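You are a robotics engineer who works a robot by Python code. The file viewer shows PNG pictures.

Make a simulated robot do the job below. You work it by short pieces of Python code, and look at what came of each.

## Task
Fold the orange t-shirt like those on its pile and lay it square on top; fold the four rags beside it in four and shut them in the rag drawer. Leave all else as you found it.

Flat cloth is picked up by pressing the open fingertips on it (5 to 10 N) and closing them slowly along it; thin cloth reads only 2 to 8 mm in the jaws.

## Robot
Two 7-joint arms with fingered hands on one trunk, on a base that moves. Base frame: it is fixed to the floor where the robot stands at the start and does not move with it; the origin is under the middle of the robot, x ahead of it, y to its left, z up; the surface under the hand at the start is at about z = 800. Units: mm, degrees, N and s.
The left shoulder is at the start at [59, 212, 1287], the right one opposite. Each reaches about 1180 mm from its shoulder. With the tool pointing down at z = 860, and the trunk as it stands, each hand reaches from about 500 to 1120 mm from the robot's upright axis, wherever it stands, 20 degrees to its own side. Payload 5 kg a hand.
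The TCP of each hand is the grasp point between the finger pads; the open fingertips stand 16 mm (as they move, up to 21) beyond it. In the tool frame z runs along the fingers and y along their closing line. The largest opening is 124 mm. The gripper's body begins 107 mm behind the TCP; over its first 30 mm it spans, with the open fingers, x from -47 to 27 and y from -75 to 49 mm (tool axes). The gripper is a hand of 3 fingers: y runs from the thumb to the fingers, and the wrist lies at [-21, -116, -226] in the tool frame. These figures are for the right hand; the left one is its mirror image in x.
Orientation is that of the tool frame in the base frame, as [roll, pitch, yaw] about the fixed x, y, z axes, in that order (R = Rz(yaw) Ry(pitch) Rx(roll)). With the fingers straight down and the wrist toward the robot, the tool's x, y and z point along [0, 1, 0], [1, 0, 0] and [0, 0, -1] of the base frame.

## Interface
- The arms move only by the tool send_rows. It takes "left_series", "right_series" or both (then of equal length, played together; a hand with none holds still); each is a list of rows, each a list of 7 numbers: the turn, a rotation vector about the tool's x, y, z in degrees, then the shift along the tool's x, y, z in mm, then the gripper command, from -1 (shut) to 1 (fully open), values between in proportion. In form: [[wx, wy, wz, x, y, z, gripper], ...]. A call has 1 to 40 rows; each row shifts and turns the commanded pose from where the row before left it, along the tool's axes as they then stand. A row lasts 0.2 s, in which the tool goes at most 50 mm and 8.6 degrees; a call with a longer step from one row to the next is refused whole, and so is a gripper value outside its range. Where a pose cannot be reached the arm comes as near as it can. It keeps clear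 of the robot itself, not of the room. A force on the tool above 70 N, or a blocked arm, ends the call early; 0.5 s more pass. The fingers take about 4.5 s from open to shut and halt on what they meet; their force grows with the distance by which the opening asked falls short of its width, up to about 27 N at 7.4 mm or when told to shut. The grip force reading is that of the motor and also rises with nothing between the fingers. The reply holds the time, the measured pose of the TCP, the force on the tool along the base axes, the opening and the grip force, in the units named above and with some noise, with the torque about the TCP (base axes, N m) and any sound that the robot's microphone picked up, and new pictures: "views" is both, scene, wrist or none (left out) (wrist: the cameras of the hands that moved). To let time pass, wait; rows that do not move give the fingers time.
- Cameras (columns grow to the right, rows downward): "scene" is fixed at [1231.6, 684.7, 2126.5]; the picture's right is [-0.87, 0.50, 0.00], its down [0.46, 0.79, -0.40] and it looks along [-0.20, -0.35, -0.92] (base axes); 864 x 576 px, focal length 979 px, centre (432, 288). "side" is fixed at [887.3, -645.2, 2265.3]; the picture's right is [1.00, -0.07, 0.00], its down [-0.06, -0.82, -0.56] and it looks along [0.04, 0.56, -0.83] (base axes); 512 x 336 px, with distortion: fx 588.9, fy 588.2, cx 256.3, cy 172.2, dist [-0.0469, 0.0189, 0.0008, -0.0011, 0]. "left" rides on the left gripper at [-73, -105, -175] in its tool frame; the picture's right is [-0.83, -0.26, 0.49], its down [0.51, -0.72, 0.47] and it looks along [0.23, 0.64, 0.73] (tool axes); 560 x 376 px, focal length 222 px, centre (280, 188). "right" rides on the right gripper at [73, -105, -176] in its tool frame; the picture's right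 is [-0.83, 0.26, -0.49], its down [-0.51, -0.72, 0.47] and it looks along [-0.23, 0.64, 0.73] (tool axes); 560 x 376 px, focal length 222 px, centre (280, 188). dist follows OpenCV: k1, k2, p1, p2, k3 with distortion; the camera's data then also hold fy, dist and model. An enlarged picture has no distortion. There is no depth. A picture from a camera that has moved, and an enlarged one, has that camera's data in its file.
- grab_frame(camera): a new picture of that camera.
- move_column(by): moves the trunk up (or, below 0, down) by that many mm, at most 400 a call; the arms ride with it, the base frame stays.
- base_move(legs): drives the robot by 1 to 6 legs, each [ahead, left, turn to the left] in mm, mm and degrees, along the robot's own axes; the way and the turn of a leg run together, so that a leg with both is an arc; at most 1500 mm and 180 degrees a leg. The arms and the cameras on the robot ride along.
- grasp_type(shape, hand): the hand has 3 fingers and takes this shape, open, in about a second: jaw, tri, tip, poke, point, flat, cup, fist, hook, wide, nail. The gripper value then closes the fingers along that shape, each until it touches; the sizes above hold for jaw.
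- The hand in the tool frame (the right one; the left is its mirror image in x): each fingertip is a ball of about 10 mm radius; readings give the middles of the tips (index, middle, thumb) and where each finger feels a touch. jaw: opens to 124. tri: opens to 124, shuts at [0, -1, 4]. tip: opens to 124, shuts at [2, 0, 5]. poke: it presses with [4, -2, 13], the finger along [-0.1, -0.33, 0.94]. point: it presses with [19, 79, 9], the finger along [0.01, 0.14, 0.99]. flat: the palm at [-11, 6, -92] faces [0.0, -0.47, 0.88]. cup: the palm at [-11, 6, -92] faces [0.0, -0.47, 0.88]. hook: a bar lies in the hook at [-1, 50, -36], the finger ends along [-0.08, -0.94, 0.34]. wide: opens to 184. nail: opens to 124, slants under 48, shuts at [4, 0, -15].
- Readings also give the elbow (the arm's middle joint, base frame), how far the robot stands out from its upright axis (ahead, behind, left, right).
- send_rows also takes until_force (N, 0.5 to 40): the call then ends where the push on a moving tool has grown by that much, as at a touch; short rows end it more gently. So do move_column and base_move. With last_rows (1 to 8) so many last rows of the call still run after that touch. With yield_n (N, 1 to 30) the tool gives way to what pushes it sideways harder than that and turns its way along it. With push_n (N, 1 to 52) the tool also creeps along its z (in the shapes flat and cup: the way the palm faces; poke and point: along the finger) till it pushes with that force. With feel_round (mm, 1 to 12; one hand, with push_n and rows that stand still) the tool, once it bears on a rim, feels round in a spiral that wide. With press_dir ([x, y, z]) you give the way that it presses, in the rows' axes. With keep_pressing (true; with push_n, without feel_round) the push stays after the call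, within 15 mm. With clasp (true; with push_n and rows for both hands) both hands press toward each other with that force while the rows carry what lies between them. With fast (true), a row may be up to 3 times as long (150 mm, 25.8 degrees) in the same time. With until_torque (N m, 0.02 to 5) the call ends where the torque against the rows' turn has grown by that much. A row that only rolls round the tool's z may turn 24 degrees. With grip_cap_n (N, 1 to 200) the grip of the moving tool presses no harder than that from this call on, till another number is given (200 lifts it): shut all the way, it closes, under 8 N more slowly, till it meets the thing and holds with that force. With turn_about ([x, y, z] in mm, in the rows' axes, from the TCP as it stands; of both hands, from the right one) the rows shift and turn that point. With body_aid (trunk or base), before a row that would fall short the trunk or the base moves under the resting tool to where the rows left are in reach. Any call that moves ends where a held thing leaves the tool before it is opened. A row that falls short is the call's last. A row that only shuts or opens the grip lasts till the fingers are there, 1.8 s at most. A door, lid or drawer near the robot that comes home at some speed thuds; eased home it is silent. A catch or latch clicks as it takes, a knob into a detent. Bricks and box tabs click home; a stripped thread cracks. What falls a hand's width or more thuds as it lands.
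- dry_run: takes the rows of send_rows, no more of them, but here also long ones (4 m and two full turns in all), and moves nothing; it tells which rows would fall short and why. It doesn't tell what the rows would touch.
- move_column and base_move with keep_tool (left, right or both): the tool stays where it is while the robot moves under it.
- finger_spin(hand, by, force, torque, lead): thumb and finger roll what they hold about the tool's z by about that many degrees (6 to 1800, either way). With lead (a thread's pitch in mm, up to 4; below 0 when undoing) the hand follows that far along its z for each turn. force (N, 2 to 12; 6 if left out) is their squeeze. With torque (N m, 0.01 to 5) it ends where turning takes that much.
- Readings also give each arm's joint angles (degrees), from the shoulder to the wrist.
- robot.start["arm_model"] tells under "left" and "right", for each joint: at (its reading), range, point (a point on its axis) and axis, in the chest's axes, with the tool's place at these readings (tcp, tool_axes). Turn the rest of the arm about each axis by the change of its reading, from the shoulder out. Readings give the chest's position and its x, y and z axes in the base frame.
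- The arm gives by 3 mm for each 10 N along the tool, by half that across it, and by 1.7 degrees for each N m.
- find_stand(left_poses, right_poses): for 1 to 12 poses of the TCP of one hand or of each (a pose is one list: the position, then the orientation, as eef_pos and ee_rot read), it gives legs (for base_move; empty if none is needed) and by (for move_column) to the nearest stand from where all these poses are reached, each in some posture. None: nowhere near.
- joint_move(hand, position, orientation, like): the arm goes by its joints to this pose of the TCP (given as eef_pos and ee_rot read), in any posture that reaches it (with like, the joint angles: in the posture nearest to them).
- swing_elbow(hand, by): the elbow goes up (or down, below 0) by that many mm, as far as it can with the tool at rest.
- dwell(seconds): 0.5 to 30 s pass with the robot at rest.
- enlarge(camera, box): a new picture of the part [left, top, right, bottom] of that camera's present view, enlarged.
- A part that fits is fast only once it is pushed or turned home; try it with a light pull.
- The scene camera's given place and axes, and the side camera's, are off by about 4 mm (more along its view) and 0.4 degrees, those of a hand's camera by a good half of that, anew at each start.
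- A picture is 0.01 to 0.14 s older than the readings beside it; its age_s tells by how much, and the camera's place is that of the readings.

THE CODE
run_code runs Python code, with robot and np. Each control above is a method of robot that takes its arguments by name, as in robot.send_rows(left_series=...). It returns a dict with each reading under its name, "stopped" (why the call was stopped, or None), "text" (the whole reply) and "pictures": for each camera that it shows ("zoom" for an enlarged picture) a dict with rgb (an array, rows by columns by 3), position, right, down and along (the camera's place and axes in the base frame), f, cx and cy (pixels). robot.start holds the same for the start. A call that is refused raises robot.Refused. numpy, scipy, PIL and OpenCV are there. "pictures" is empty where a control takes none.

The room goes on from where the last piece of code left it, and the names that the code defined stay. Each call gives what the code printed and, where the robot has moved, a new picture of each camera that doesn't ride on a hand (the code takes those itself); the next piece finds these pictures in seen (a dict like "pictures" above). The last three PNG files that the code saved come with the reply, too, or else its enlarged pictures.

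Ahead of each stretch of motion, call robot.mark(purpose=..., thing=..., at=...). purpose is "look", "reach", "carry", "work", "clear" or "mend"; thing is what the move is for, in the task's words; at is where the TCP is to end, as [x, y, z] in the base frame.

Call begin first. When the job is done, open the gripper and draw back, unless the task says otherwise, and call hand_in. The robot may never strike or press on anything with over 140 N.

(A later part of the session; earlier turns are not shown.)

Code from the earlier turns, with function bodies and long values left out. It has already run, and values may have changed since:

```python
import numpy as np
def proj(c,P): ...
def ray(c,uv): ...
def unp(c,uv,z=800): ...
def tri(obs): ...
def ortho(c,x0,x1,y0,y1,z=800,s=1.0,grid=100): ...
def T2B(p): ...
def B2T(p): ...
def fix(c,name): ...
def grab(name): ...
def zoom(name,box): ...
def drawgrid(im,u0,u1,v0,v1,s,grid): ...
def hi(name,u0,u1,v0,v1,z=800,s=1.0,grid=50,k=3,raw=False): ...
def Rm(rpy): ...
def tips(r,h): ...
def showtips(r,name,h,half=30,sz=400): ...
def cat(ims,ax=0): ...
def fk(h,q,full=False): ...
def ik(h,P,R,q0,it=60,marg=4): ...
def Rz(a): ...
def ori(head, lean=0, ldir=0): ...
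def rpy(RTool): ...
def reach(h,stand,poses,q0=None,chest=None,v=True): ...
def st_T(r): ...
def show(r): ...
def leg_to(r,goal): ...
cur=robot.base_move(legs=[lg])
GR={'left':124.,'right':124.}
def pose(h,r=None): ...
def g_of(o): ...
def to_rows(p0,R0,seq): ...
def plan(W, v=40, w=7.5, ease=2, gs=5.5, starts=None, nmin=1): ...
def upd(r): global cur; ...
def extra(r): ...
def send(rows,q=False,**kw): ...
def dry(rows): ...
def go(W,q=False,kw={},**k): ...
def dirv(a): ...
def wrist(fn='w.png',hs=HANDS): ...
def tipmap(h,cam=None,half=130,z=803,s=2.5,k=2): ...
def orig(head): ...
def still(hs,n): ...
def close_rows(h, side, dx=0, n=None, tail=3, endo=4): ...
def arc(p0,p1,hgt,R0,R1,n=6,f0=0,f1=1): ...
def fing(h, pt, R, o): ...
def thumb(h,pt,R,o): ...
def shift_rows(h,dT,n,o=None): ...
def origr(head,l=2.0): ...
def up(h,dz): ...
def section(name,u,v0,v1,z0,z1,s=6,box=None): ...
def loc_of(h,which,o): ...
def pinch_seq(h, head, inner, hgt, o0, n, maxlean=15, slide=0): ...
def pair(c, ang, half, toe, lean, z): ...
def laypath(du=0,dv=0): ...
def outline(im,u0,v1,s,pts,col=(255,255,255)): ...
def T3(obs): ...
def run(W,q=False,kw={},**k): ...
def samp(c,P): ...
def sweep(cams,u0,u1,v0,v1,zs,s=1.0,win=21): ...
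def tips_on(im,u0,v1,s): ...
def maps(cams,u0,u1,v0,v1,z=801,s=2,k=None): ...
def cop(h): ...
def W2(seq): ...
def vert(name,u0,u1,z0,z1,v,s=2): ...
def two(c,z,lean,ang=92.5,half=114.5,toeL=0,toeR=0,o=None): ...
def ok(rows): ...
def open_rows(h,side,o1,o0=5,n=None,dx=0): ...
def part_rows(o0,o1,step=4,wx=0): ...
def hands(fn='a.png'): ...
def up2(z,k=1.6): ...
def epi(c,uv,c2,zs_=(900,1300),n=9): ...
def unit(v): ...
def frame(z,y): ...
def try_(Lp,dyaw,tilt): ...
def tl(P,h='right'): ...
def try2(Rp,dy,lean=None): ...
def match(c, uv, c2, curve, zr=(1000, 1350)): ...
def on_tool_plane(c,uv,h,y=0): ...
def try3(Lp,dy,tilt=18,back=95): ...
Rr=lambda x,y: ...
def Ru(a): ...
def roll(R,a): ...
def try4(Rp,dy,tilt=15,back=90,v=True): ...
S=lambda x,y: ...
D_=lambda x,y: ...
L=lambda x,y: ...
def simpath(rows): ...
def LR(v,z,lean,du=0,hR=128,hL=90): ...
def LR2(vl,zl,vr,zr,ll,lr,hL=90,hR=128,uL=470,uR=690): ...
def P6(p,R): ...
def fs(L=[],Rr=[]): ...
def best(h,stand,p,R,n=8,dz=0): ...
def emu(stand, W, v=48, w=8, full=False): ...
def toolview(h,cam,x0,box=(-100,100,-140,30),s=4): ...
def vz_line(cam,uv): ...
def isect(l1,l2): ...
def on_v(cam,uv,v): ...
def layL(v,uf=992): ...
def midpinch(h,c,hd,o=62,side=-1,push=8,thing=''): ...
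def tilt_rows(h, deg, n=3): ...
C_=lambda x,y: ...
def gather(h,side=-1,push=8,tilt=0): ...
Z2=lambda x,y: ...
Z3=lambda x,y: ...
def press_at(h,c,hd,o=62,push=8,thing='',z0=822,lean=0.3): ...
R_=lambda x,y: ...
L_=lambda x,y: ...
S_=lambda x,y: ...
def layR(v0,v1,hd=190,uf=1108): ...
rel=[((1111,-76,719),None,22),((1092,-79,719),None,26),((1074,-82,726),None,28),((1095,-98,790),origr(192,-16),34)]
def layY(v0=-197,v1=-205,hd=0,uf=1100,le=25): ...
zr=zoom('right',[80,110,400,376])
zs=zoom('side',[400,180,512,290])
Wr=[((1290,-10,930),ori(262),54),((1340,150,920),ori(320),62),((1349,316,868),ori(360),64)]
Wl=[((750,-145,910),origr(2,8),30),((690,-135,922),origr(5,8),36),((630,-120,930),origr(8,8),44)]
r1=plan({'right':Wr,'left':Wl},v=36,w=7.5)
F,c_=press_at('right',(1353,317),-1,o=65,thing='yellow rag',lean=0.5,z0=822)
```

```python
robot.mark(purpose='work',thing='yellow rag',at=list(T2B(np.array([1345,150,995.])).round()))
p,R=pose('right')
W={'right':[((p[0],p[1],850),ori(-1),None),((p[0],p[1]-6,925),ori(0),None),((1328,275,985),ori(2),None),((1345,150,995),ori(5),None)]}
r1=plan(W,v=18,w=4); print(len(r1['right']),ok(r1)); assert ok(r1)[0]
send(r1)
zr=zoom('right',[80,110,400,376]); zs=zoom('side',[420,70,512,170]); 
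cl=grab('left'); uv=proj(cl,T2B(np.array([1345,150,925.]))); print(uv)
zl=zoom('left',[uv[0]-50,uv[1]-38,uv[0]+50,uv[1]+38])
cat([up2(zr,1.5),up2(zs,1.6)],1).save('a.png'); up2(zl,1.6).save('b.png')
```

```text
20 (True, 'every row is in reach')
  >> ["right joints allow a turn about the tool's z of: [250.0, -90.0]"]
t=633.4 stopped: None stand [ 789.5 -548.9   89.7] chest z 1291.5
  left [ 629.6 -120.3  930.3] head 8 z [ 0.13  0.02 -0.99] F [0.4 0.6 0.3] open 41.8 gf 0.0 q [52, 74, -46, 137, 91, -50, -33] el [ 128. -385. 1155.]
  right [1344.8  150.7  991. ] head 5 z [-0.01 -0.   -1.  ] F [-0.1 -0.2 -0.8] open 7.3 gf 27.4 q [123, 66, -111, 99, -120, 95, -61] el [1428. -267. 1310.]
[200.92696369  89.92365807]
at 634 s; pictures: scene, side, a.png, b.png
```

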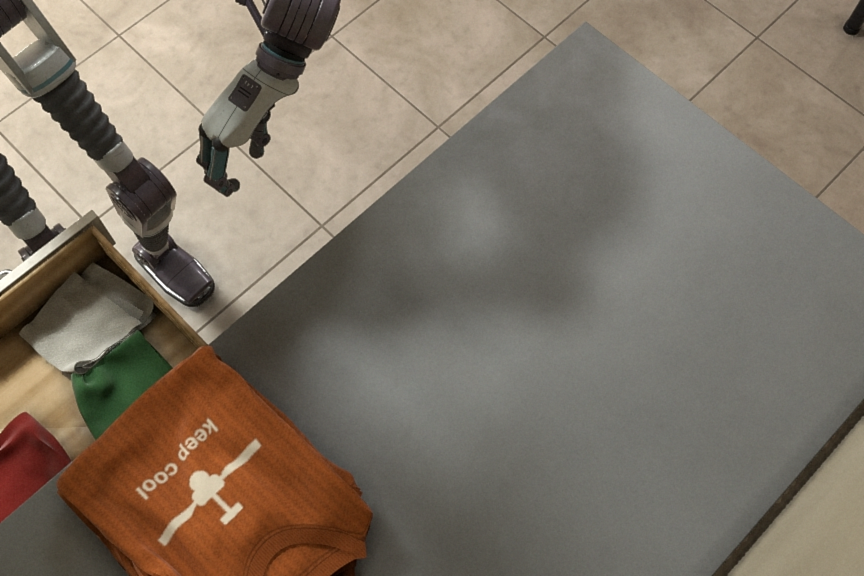

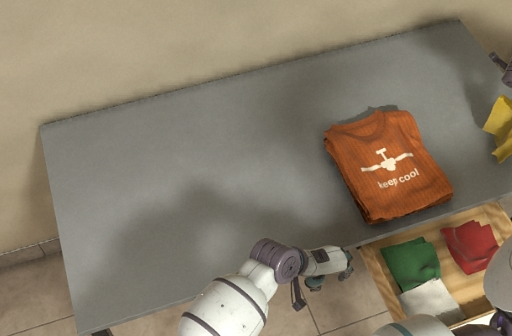

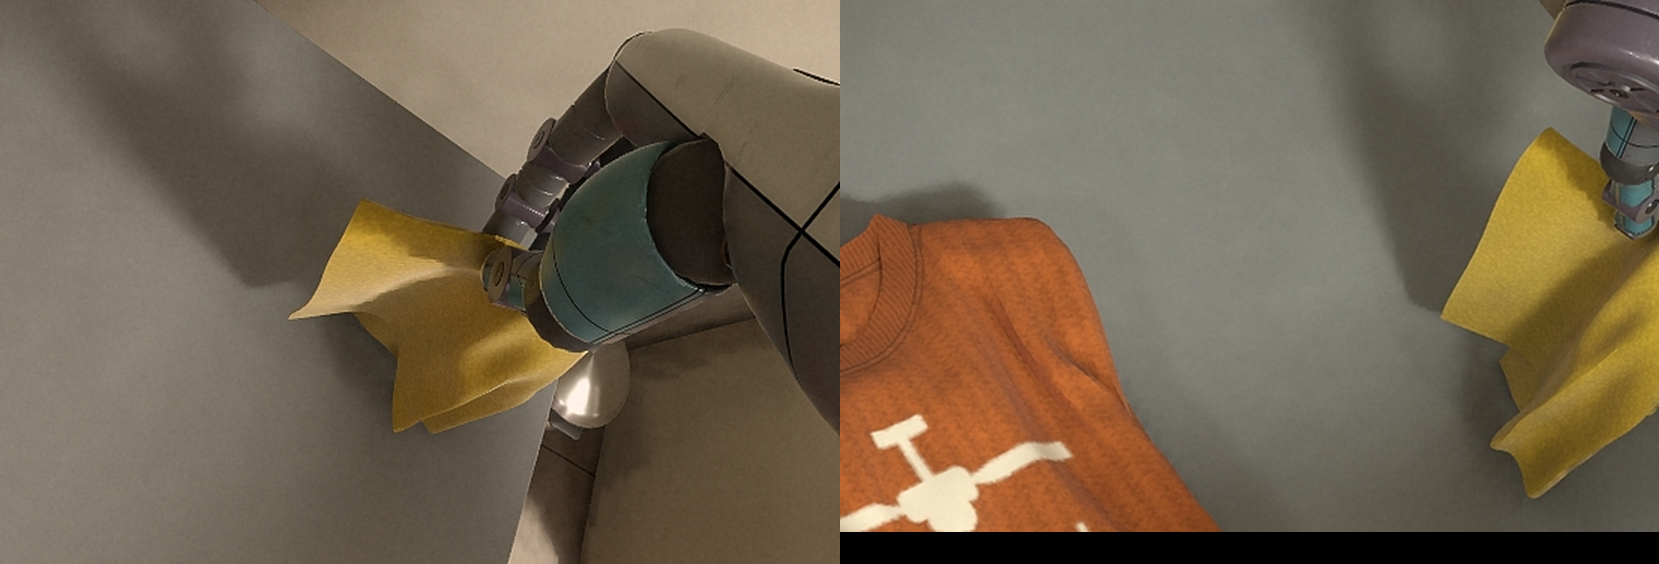

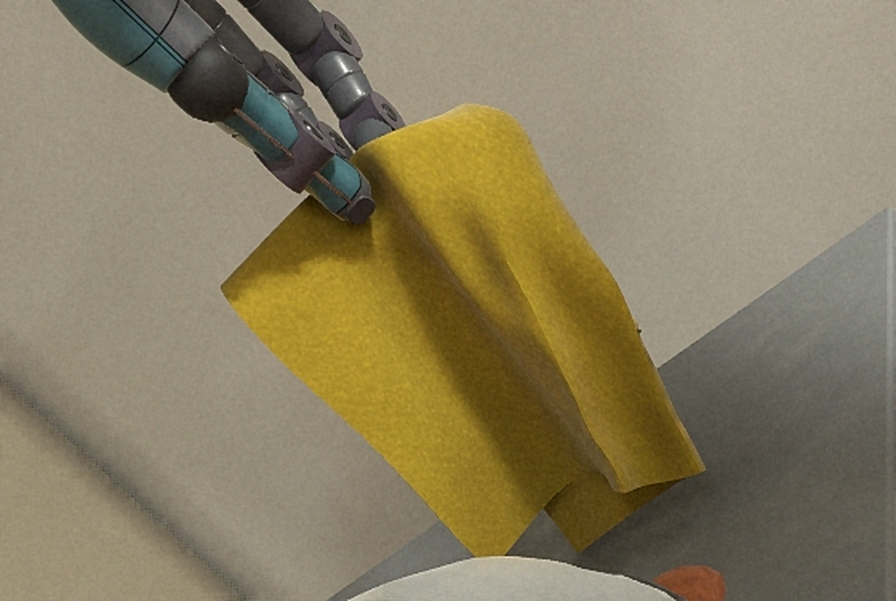

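```python
R_=lambda x,y:(zr,(x/1.5,y/1.5)); L_=lambda x,y:(zl,(x/1.6,y/1.6)); S_=lambda x,y:(zs,((x-840)/1.6,y/1.6))
print('near hem thumb',T3([L_(705,470),S_(1533,497),R_(433,433)]))
print('pleat hem thumb',T3([L_(620,491),S_(1491,446),R_(396,432)]))
print('far hem thumb',T3([R_(288,318),S_(1441,318)]))
print('inner far hem',T3([L_(580,551),S_(1500,362)]))
print('far fold',T3([R_(362,201),L_(221,288),S_(1550,128)]))
def on_u(cam,uv,u):
    a=B2T(cam['position']); d=B2T(unp(cam,uv,700))-a; return (a+d*(u-a[0])/d[0]).round()
for u in (1345,1380): print('near fold',on_u(zl,(490/1.6,108/1.6),u),'finger hem?',on_u(zl,(638/1.6,331/1.6),u))
z2=zoom('left',[uv[0]-5,uv[1]-20,uv[0]+45,uv[1]+30]); up2(z2,2).save('a.png')
up2(grab('right'),2.5).save('b.png')
```

```text
near hem thumb (array([1303.5,   94. ,  819. ]), array([3. , 4.6, 2.5]))
pleat hem thumb (array([1288.8,  124.8,  837.5]), array([1.5, 4.1, 4.3]))
far hem thumb (array([1315.7,  219.2,  833.5]), array([3.9, 3.9]))
inner far hem (array([1350.4,  194.3,  803. ]), array([3.9, 3.9]))
far fold (array([1328.4,  221.4,  990.9]), array([3.8, 1.7, 4.6]))
near fold [1345.   77.  977.] finger hem? [1345.   89.  872.]
near fold [1380.   89.  972.] finger hem? [1380.  101.  863.]
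at 634 s; pictures: a.png, b.png
```

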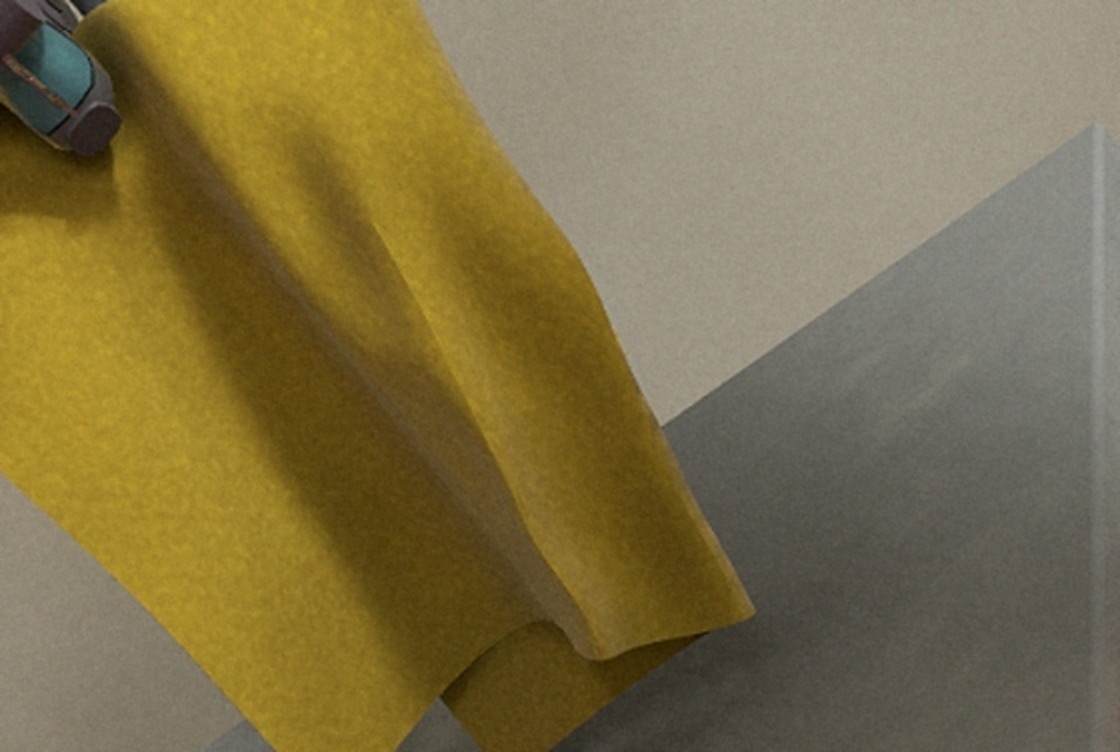

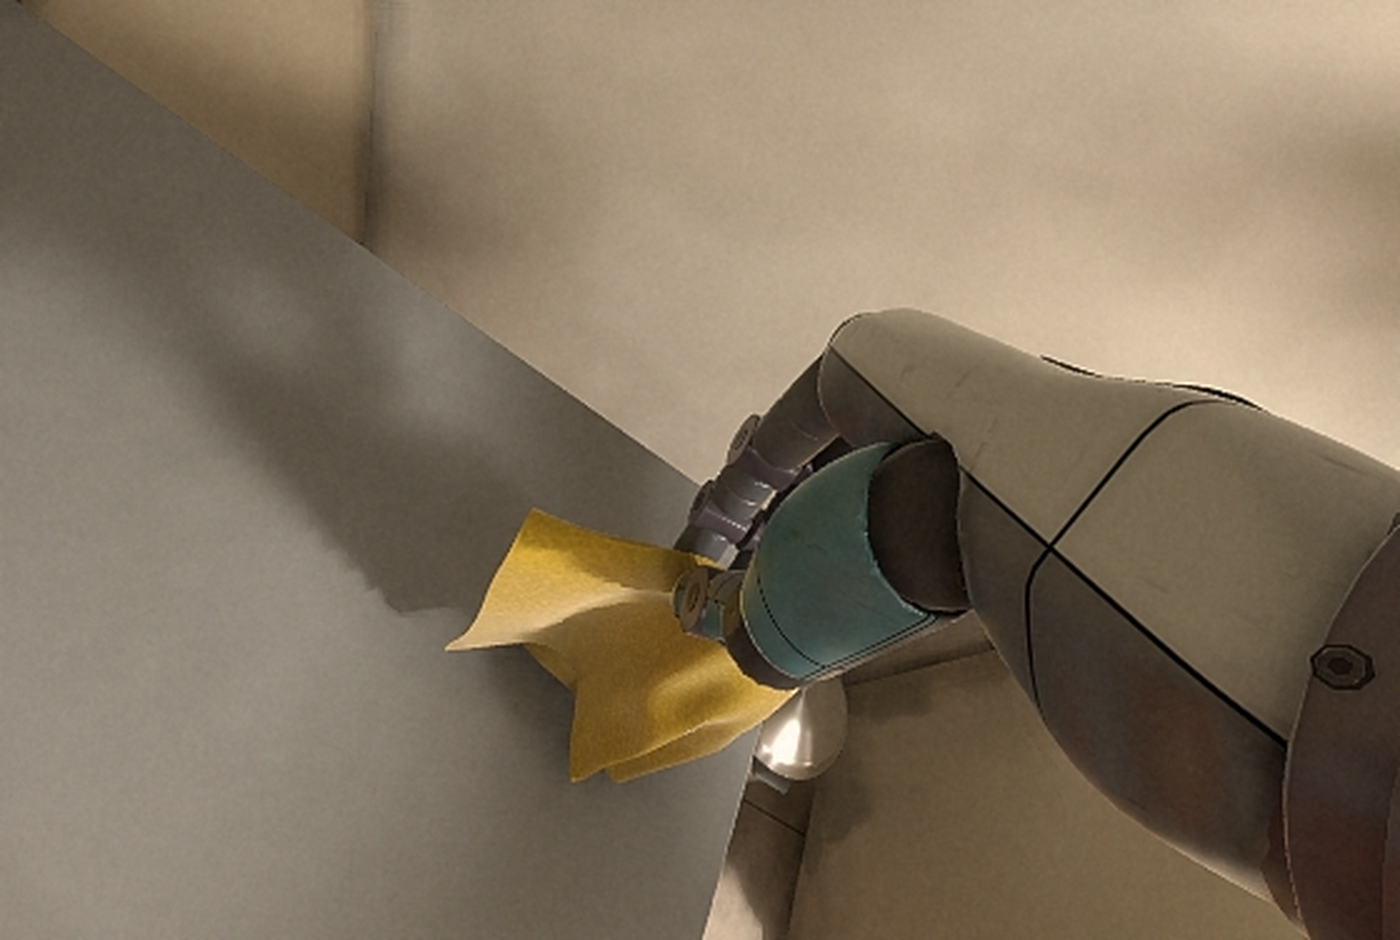

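```python
robot.mark(purpose='mend',thing='yellow rag',at=list(T2B(np.array([1348,150,826.])).round()))
W={'right':[((1366,150,966),ori(3),None),((1378,150,945),ori(1),None),((1362,150,922),ori(0),None),((1342,150,897),ori(-1),None)]}
r1=plan(W,v=11,w=4); print(len(r1['right']),ok(r1)); assert ok(r1)[0]
send(r1)
zr=zoom('right',[80,110,400,376]); zs=zoom('side',[420,90,512,190]); 
cl=grab('left'); uv=proj(cl,T2B(np.array([1345,150,860.]))); print(uv)
zl=zoom('left',[uv[0]-50,uv[1]-38,uv[0]+50,uv[1]+38])
cat([up2(zr,1.5),up2(zs,1.6)],1).save('a.png'); up2(zl,1.6).save('b.png')
```

```text
13 (True, 'every row is in reach')
  >> ["right joints allow a turn about the tool's z of: [250.0, -100.0]"]
t=637.4 stopped: None stand [ 789.5 -549.    89.7] chest z 1291.0
  left [ 629.7 -120.5  930.4] head 8 z [ 0.13  0.02 -0.99] F [0.4 0.4 0.3] open 41.8 gf 0.0 q [52, 74, -46, 137, 91, -50, -33] el [ 128. -385. 1154.]
  right [1342.2  149.1  897.1] head -1 z [ 0.01  0.   -1.  ] F [-0.1  0.1 -1. ] open 7.0 gf 26.8 q [116, 62, -114, 95, -121, 91, -52] el [1413. -238. 1281.]
[213.78422227 104.45377772]
at 638 s; pictures: scene, side, a.png, b.png
```

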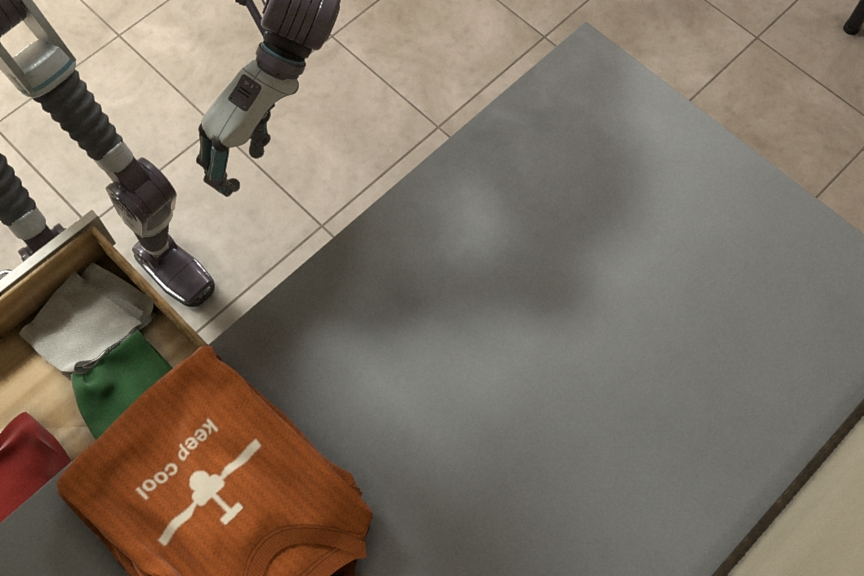

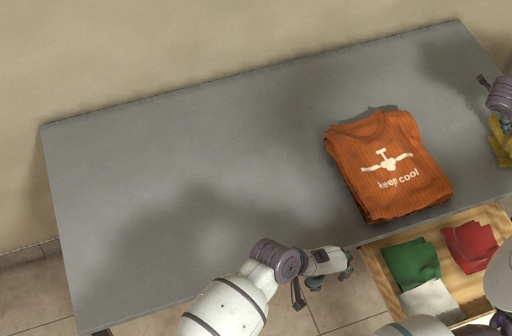

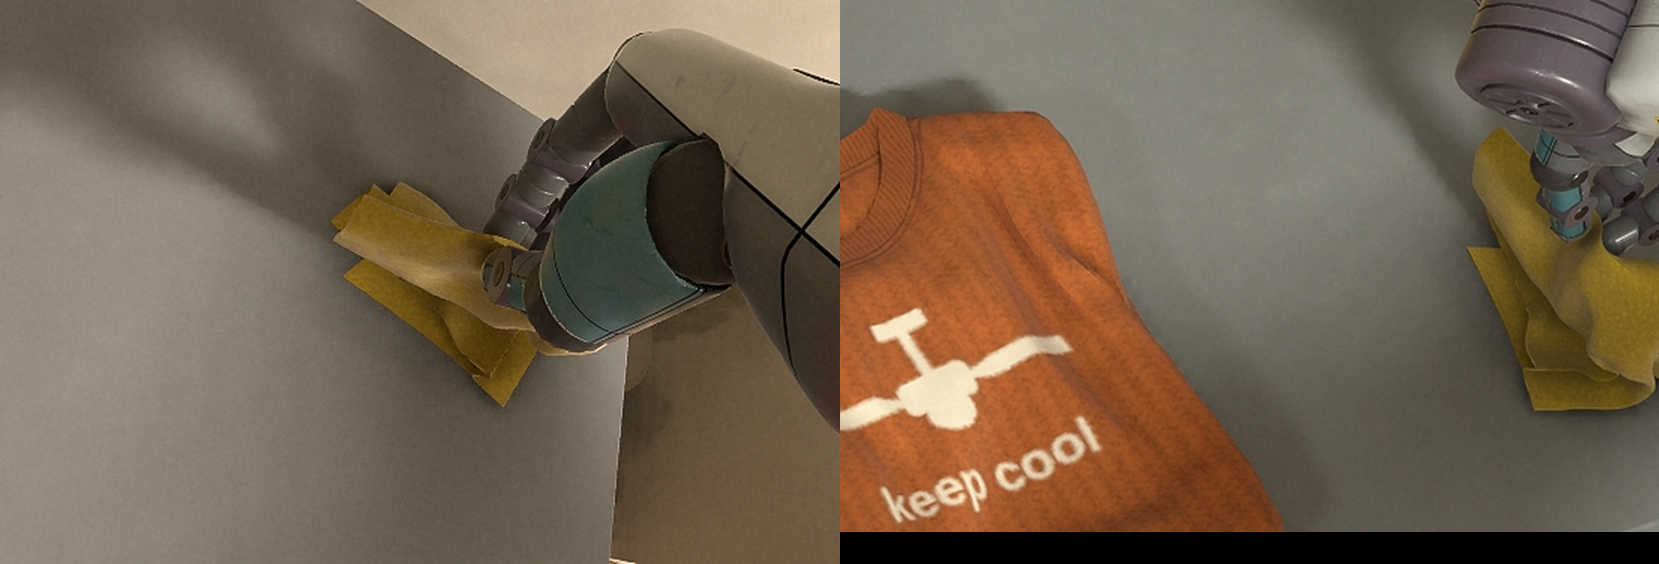

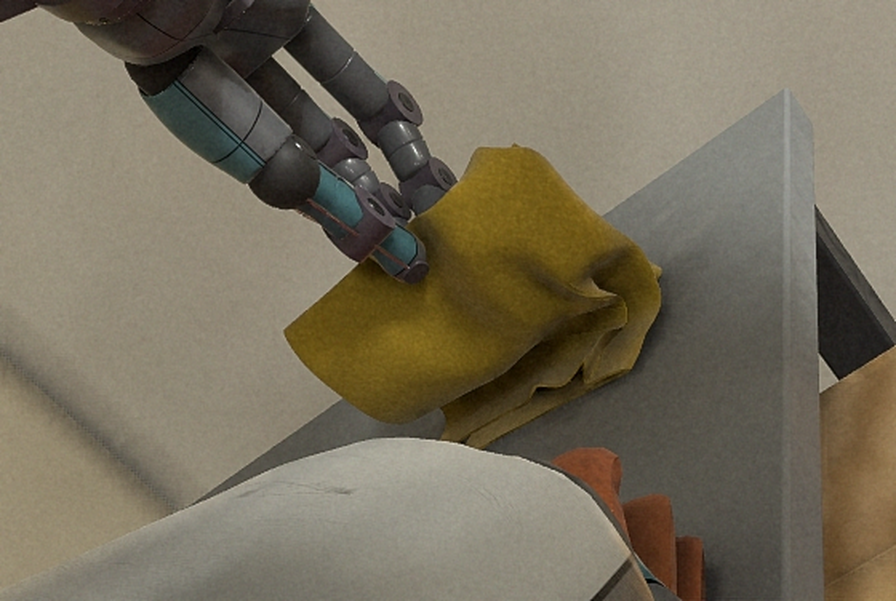

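```python
robot.mark(purpose='mend',thing='yellow rag',at=list(T2B(np.array([1368,-60,1008.])).round()))
W={'right':[((1345,149,960),ori(-1),None),((1348,135,1006),ori(-2),None),((1368,-60,1008),ori(-3),None)]}
r1=plan(W,v=19,w=4); print(len(r1['right']),ok(r1)); assert ok(r1)[0]
send(r1)
zr=zoom('right',[80,110,400,376])
cl=grab('left'); uv=proj(cl,T2B(np.array([1368,-60,930.]))); print(uv)
zl=zoom('left',[uv[0]-55,uv[1]-42,uv[0]+55,uv[1]+42])
cat([up2(zr,1.5),up2(zl,1.5)],1).save('a.png')
```

```text
19 (True, 'every row is in reach')
  >> ["right joints allow a turn about the tool's z of: [250.0, -100.0]"]
t=641.8 stopped: None stand [ 789.5 -548.9   89.7] chest z 1290.3
  left [ 629.6 -120.4  930.3] head 8 z [ 0.13  0.02 -0.99] F [0.5 0.3 0. ] open 41.8 gf 0.1 q [52, 74, -46, 137, 91, -50, -33] el [ 128. -385. 1154.]
  right [1369.1  -58.8 1007.8] head -3 z [ 0. -0. -1.] F [ 0.   0.1 -1. ] open 7.0 gf 26.9 q [125, 90, -109, 126, -123, 107, -54] el [1480. -451. 1279.]
[246.82793715  50.8436995 ]
at 642 s; pictures: scene, side, a.png
```

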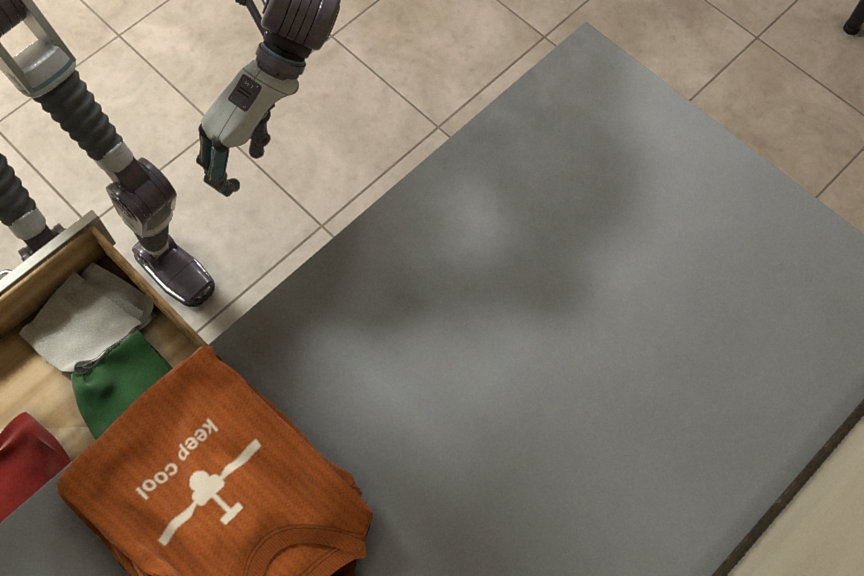

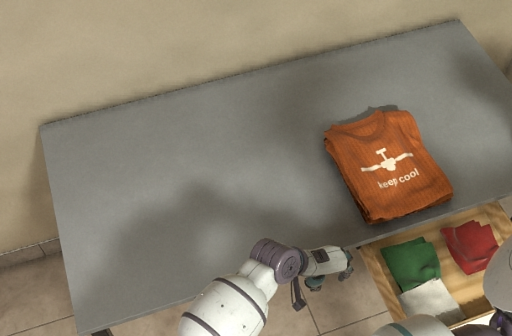

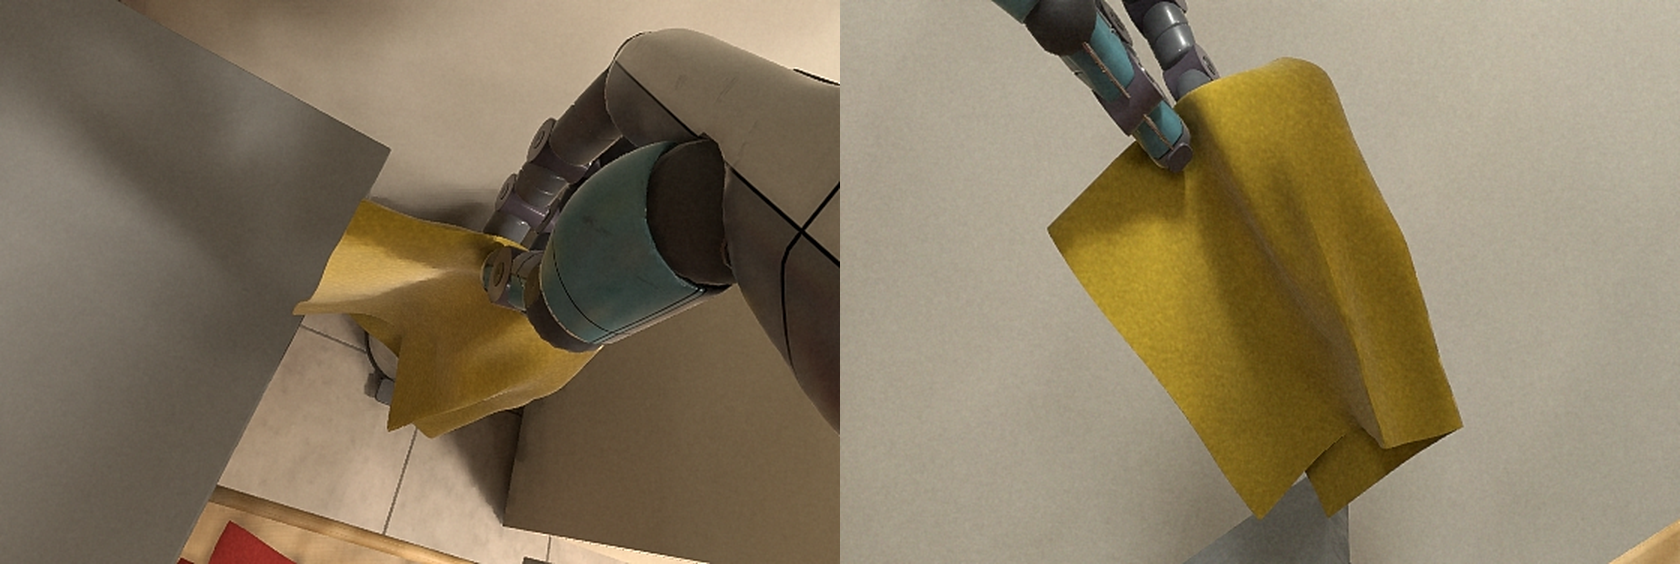

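```python
hd=-3
WY=[((1385,-150,955),ori(hd),None),((1368,-198,893),ori(hd),None),((1312,-201,852),ori(hd),None),((1242,-203,820),origr(hd,5),None),((1180,-205,775),origr(hd,12),None),((1118,-208,735),origr(hd,19),None),((1078,-209,718),origr(hd,23),None)]
r1=plan({'right':WY},v=20,w=4.5); print(len(r1['right']),ok(r1))
reach('right',st_T(cur),[(p,R) for p,R,o in WY],q0=cur['right_joint angles'])
hands('a.png')
```

```text
29 (True, 'every row is in reach')
right [1385 -150  955] err 0 0 [ 121.  100. -113.  133. -131.  102.  -54.] elbow [1478. -546. 1265.]
right [1368 -198  893] err 0 0 [ 116.  102. -120.  136. -138.   97.  -47.] elbow [1475. -566. 1265.]
right [1312 -201  852] err 0 0 [ 113.   94. -126.  138. -140.   97.  -34.] elbow [1481. -498. 1265.]
right [1242 -203  820] err 0 0 [ 109.   77. -132.  139. -138.  104.  -14.] elbow [1462. -363. 1254.]
right [1180 -205  775] err 0 0 [ 101.   58. -132.  135. -133.  110.    4.] elbow [1395. -232. 1205.]
right [1118 -208  735] err 0 0 [  99.   38. -138.  128. -120.  111.   20.] elbow [1281. -122. 1169.]
right [1078 -209  718] err 0 0 [  97.   28. -138.  123. -113.  111.   26.] elbow [1211.  -85. 1146.]
at 643 s; pictures: scene, side, a.png
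```

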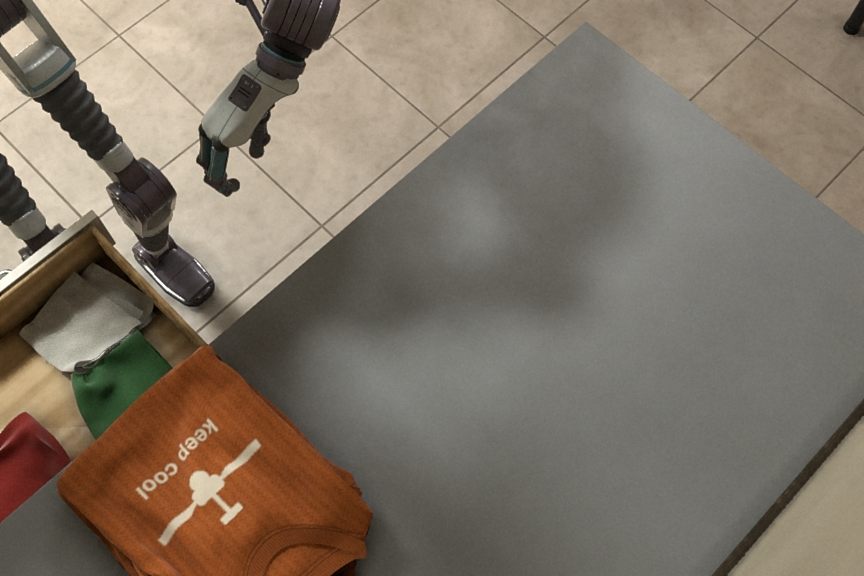

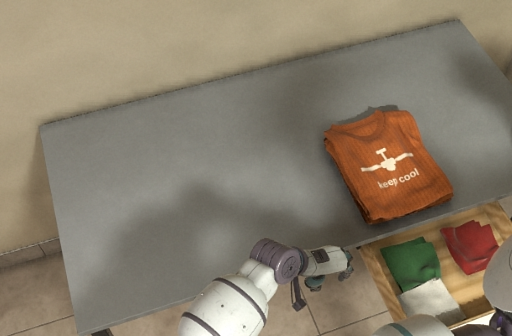

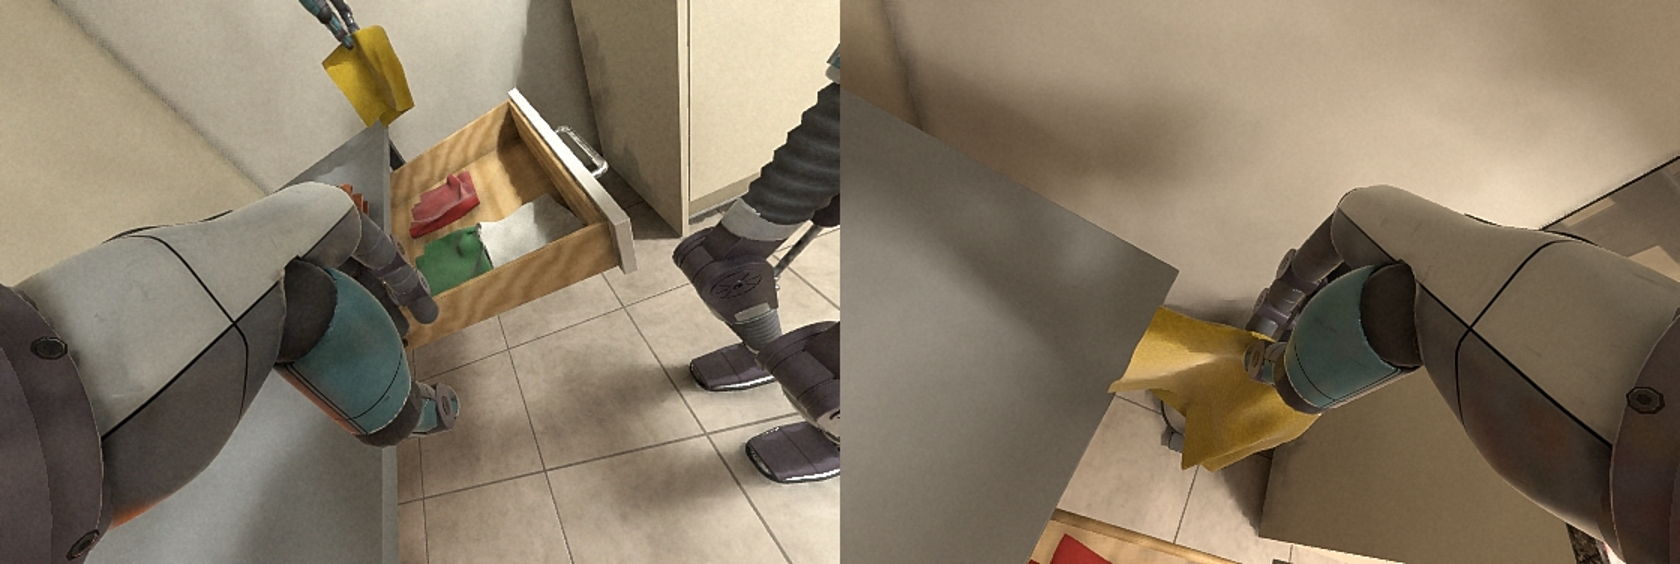

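```python
robot.mark(purpose='carry',thing='yellow rag',at=list(T2B(np.array([1078,-209,718.])).round()))
send(r1)
zr=zoom('right',[60,60,420,376])
cl=grab('left'); uv=proj(cl,T2B(np.array([1160,-209,710.]))); print(uv)
zl=zoom('left',[uv[0]-55,uv[1]-42,uv[0]+55,uv[1]+42])
cat([up2(zr,1.5),up2(zl,1.5)],1).save('a.png'); maps(['right','side'],980,1290,-320,-80,z=694,s=2.5).save('b.png')
```

```text
>> ["right joints allow a turn about the tool's z of: [190.0, -60.0]"]
t=649.5 stopped: None stand [ 789.5 -549.    89.7] chest z 1291.2
  left [ 629.7 -120.4  929.9] head 8 z [ 0.13  0.02 -0.99] F [ 0.2  0.5 -0.2] open 41.8 gf 0.1 q [52, 74, -47, 137, 91, -50, -33] el [ 128. -384. 1155.]
  right [1076.9 -209.4  719.3] head -3 z [ 0.39 -0.02 -0.92] F [ 0.3  0.  -0.9] open 7.0 gf 26.9 q [94, 31, -134, 124, -115, 115, 25] el [1232.  -97. 1126.]
[327.07473946 108.25067088]
at 650 s; pictures: scene, side, a.png, b.png
```

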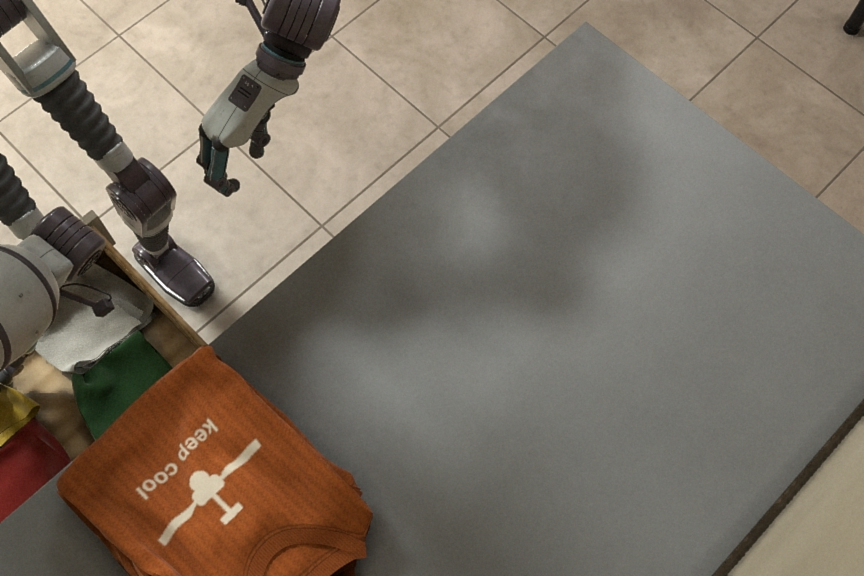

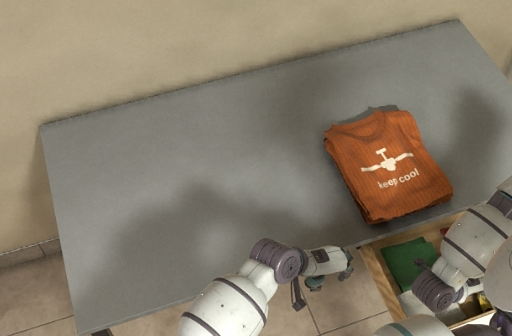

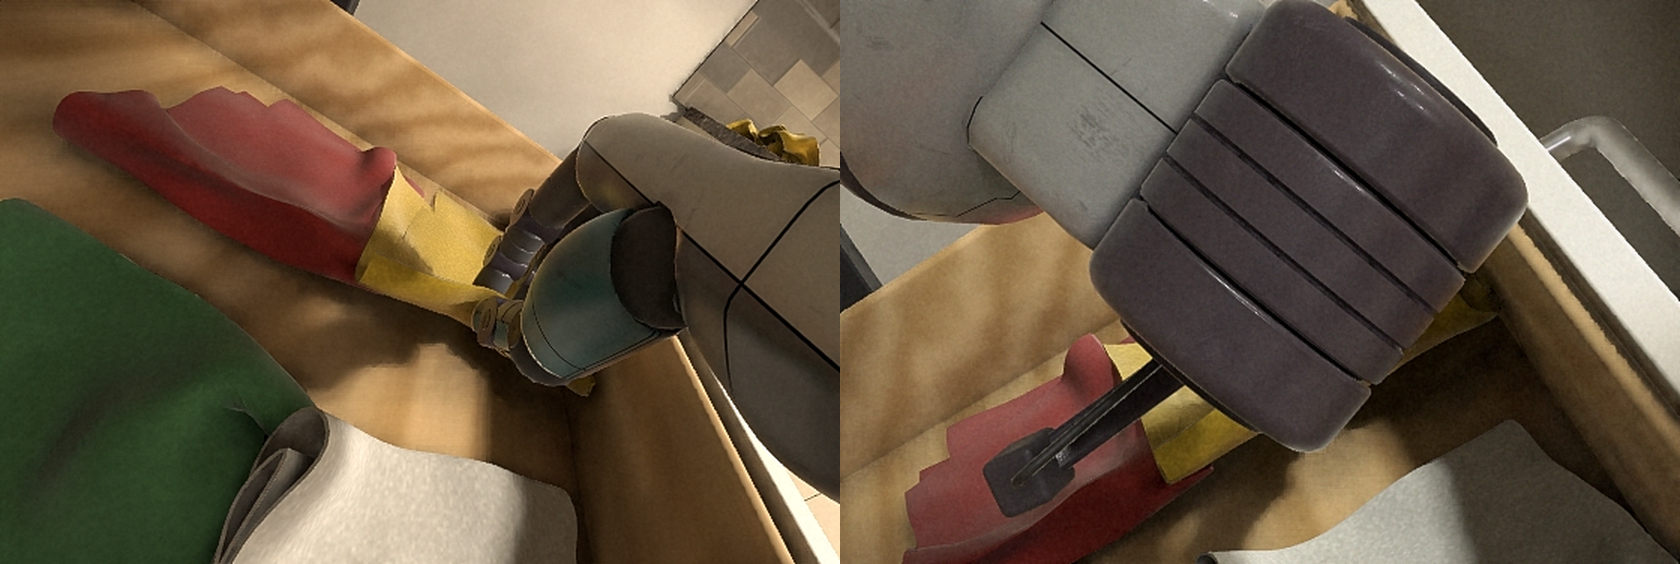

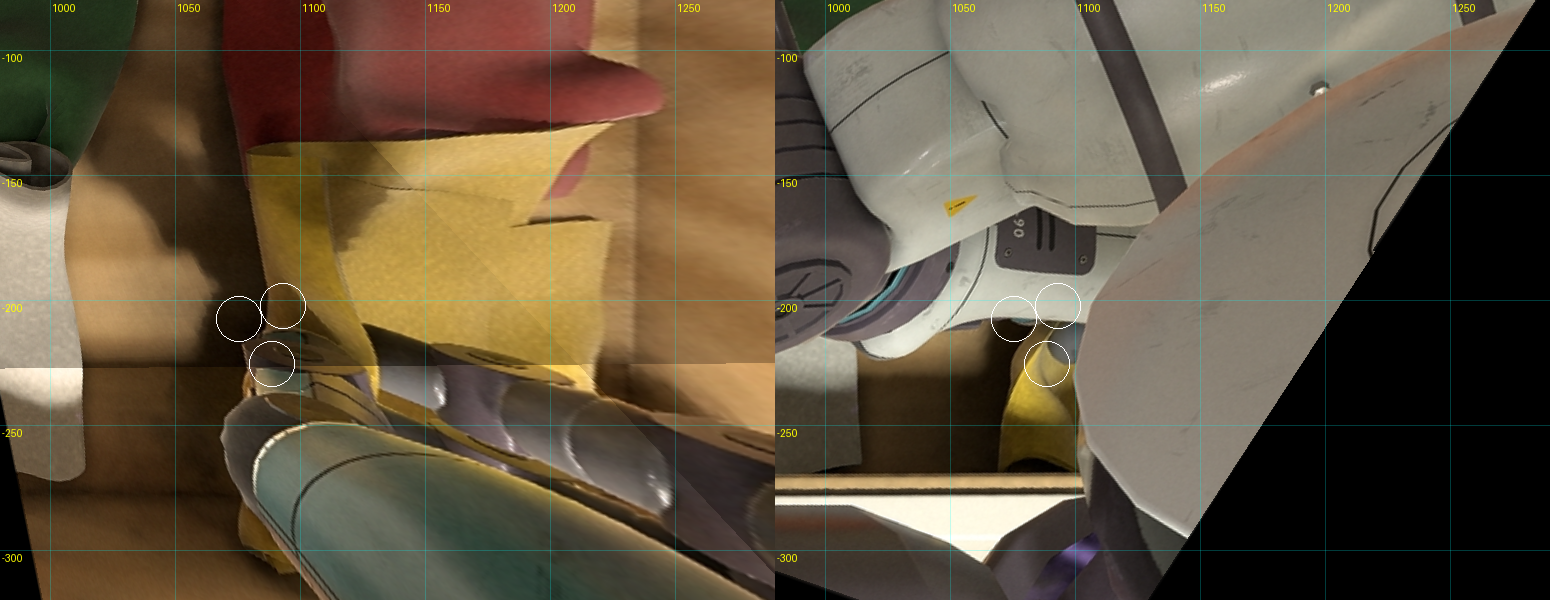

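```python
z2=zoom('right',[200,130,300,225]); up2(z2,2.4).save('a.png')
z3=zoom('scene',[0,360,90,470]); up2(z3,1.3).save('b.png')
```

```text
at 650 s; pictures: a.png, b.png
```

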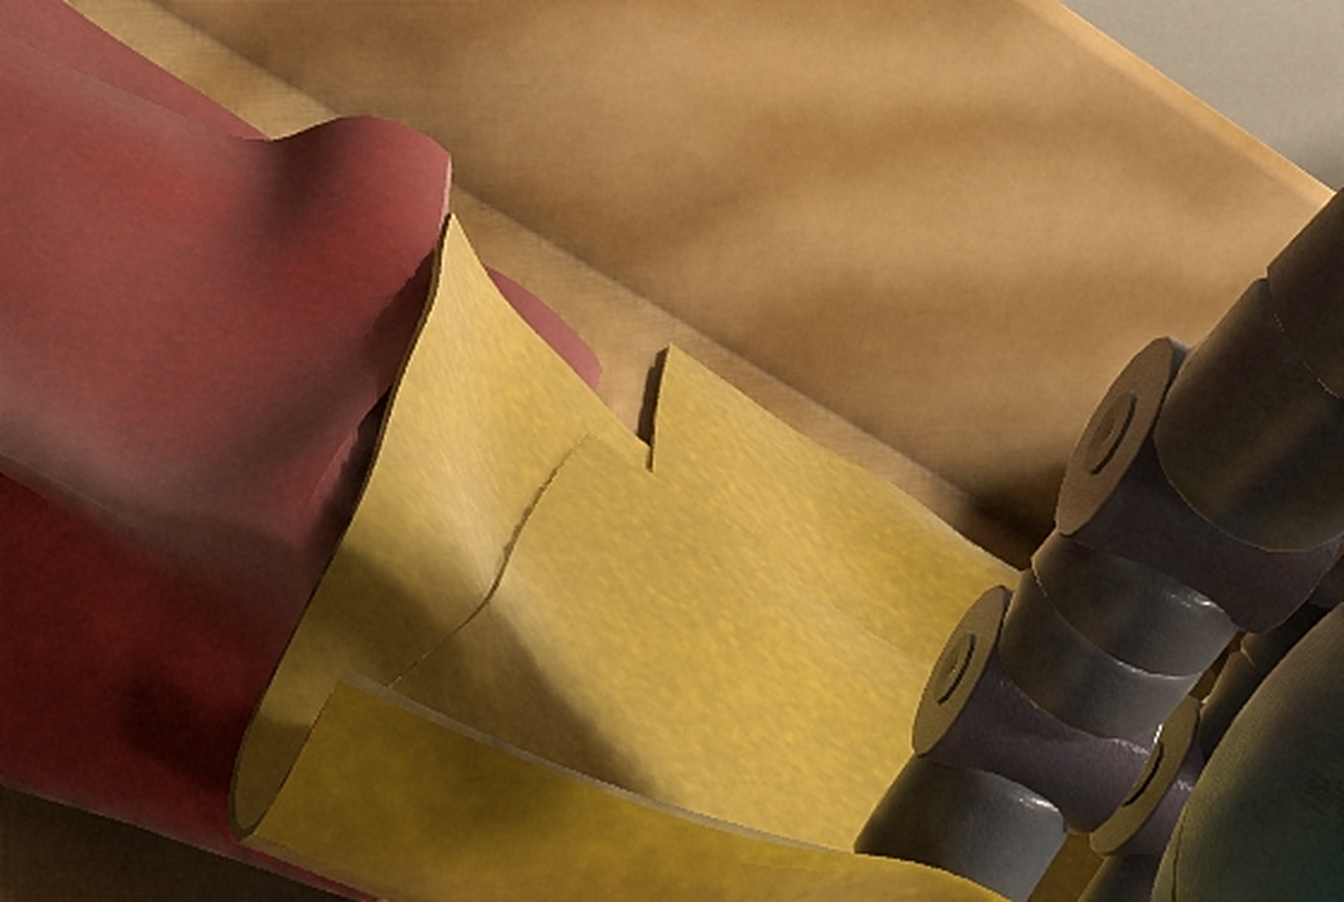

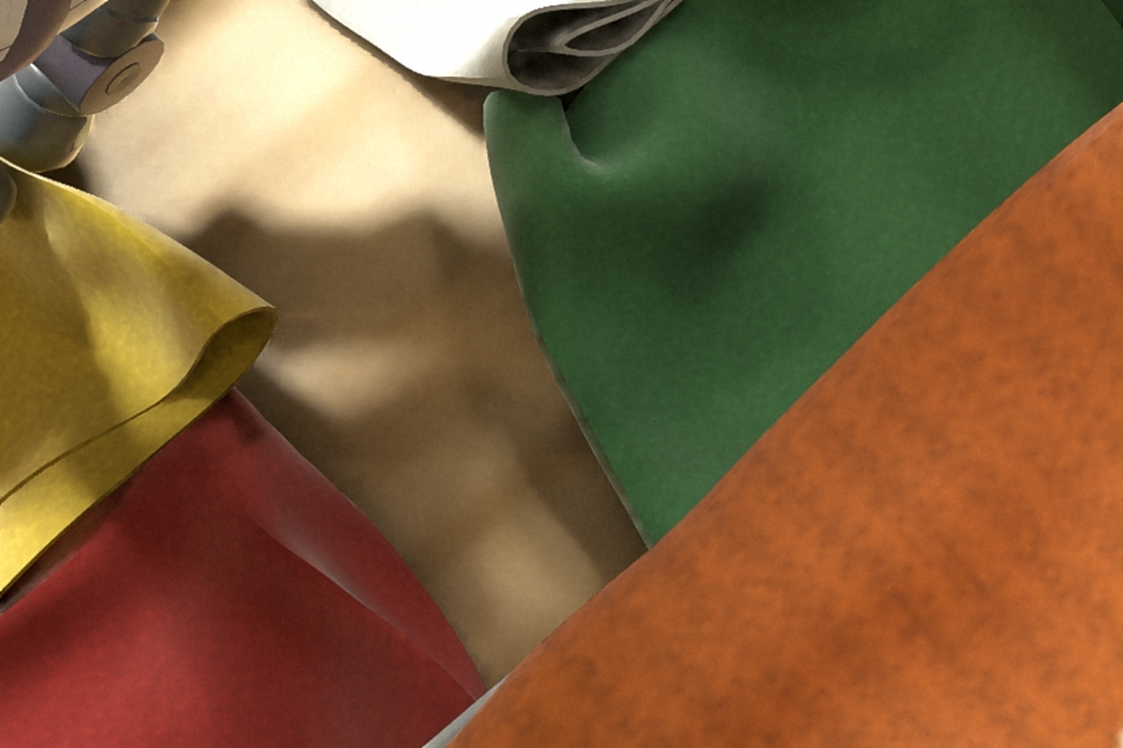

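```python
robot.mark(purpose='mend',thing='yellow rag',at=list(T2B(np.array([1196,-206,836.])).round()))
W={'right':[((1112,-208,765),origr(-3,20),None),((1152,-207,810),origr(-3,17),None),((1180,-206,832),origr(-3,15),None),((1196,-206,837),origr(-3,15),None)]}
r1=plan(W,v=15,w=4); print(len(r1['right']),ok(r1)); assert ok(r1)[0]
send(r1)
def look2(u=1200,z=750):
    zr=zoom('right',[110,110,380,340])
    cl=grab('left'); uv=proj(cl,T2B(np.array([u,-205,z+0.])))
    zl=zoom('left',[uv[0]-48,uv[1]-36,uv[0]+48,uv[1]+36])
    cat([up2(zr,1.6),up2(zl,1.6)],1).save('a.png'); return zr,zl
zr,zl=look2()
```

```text
14 (True, 'every row is in reach')
  >> ["right joints allow a turn about the tool's z of: [220.0, -10.0]"]
t=652.7 stopped: None stand [ 789.5 -548.9   89.7] chest z 1290.8
  left [ 629.7 -120.4  929.9] head 8 z [ 0.13  0.02 -0.99] F [0.8 0.6 0. ] open 41.8 gf 0.1 q [52, 74, -47, 137, 91, -50, -33] el [ 128. -385. 1154.]
  right [1195.  -206.3  837. ] head -3 z [ 0.26 -0.01 -0.97] F [ 0.  -0.2 -1. ] open 7.0 gf 27.1 q [118, 56, -146, 142, -125, 110, 9] el [1388. -201. 1277.]
at 653 s; pictures: scene, side, a.png
```

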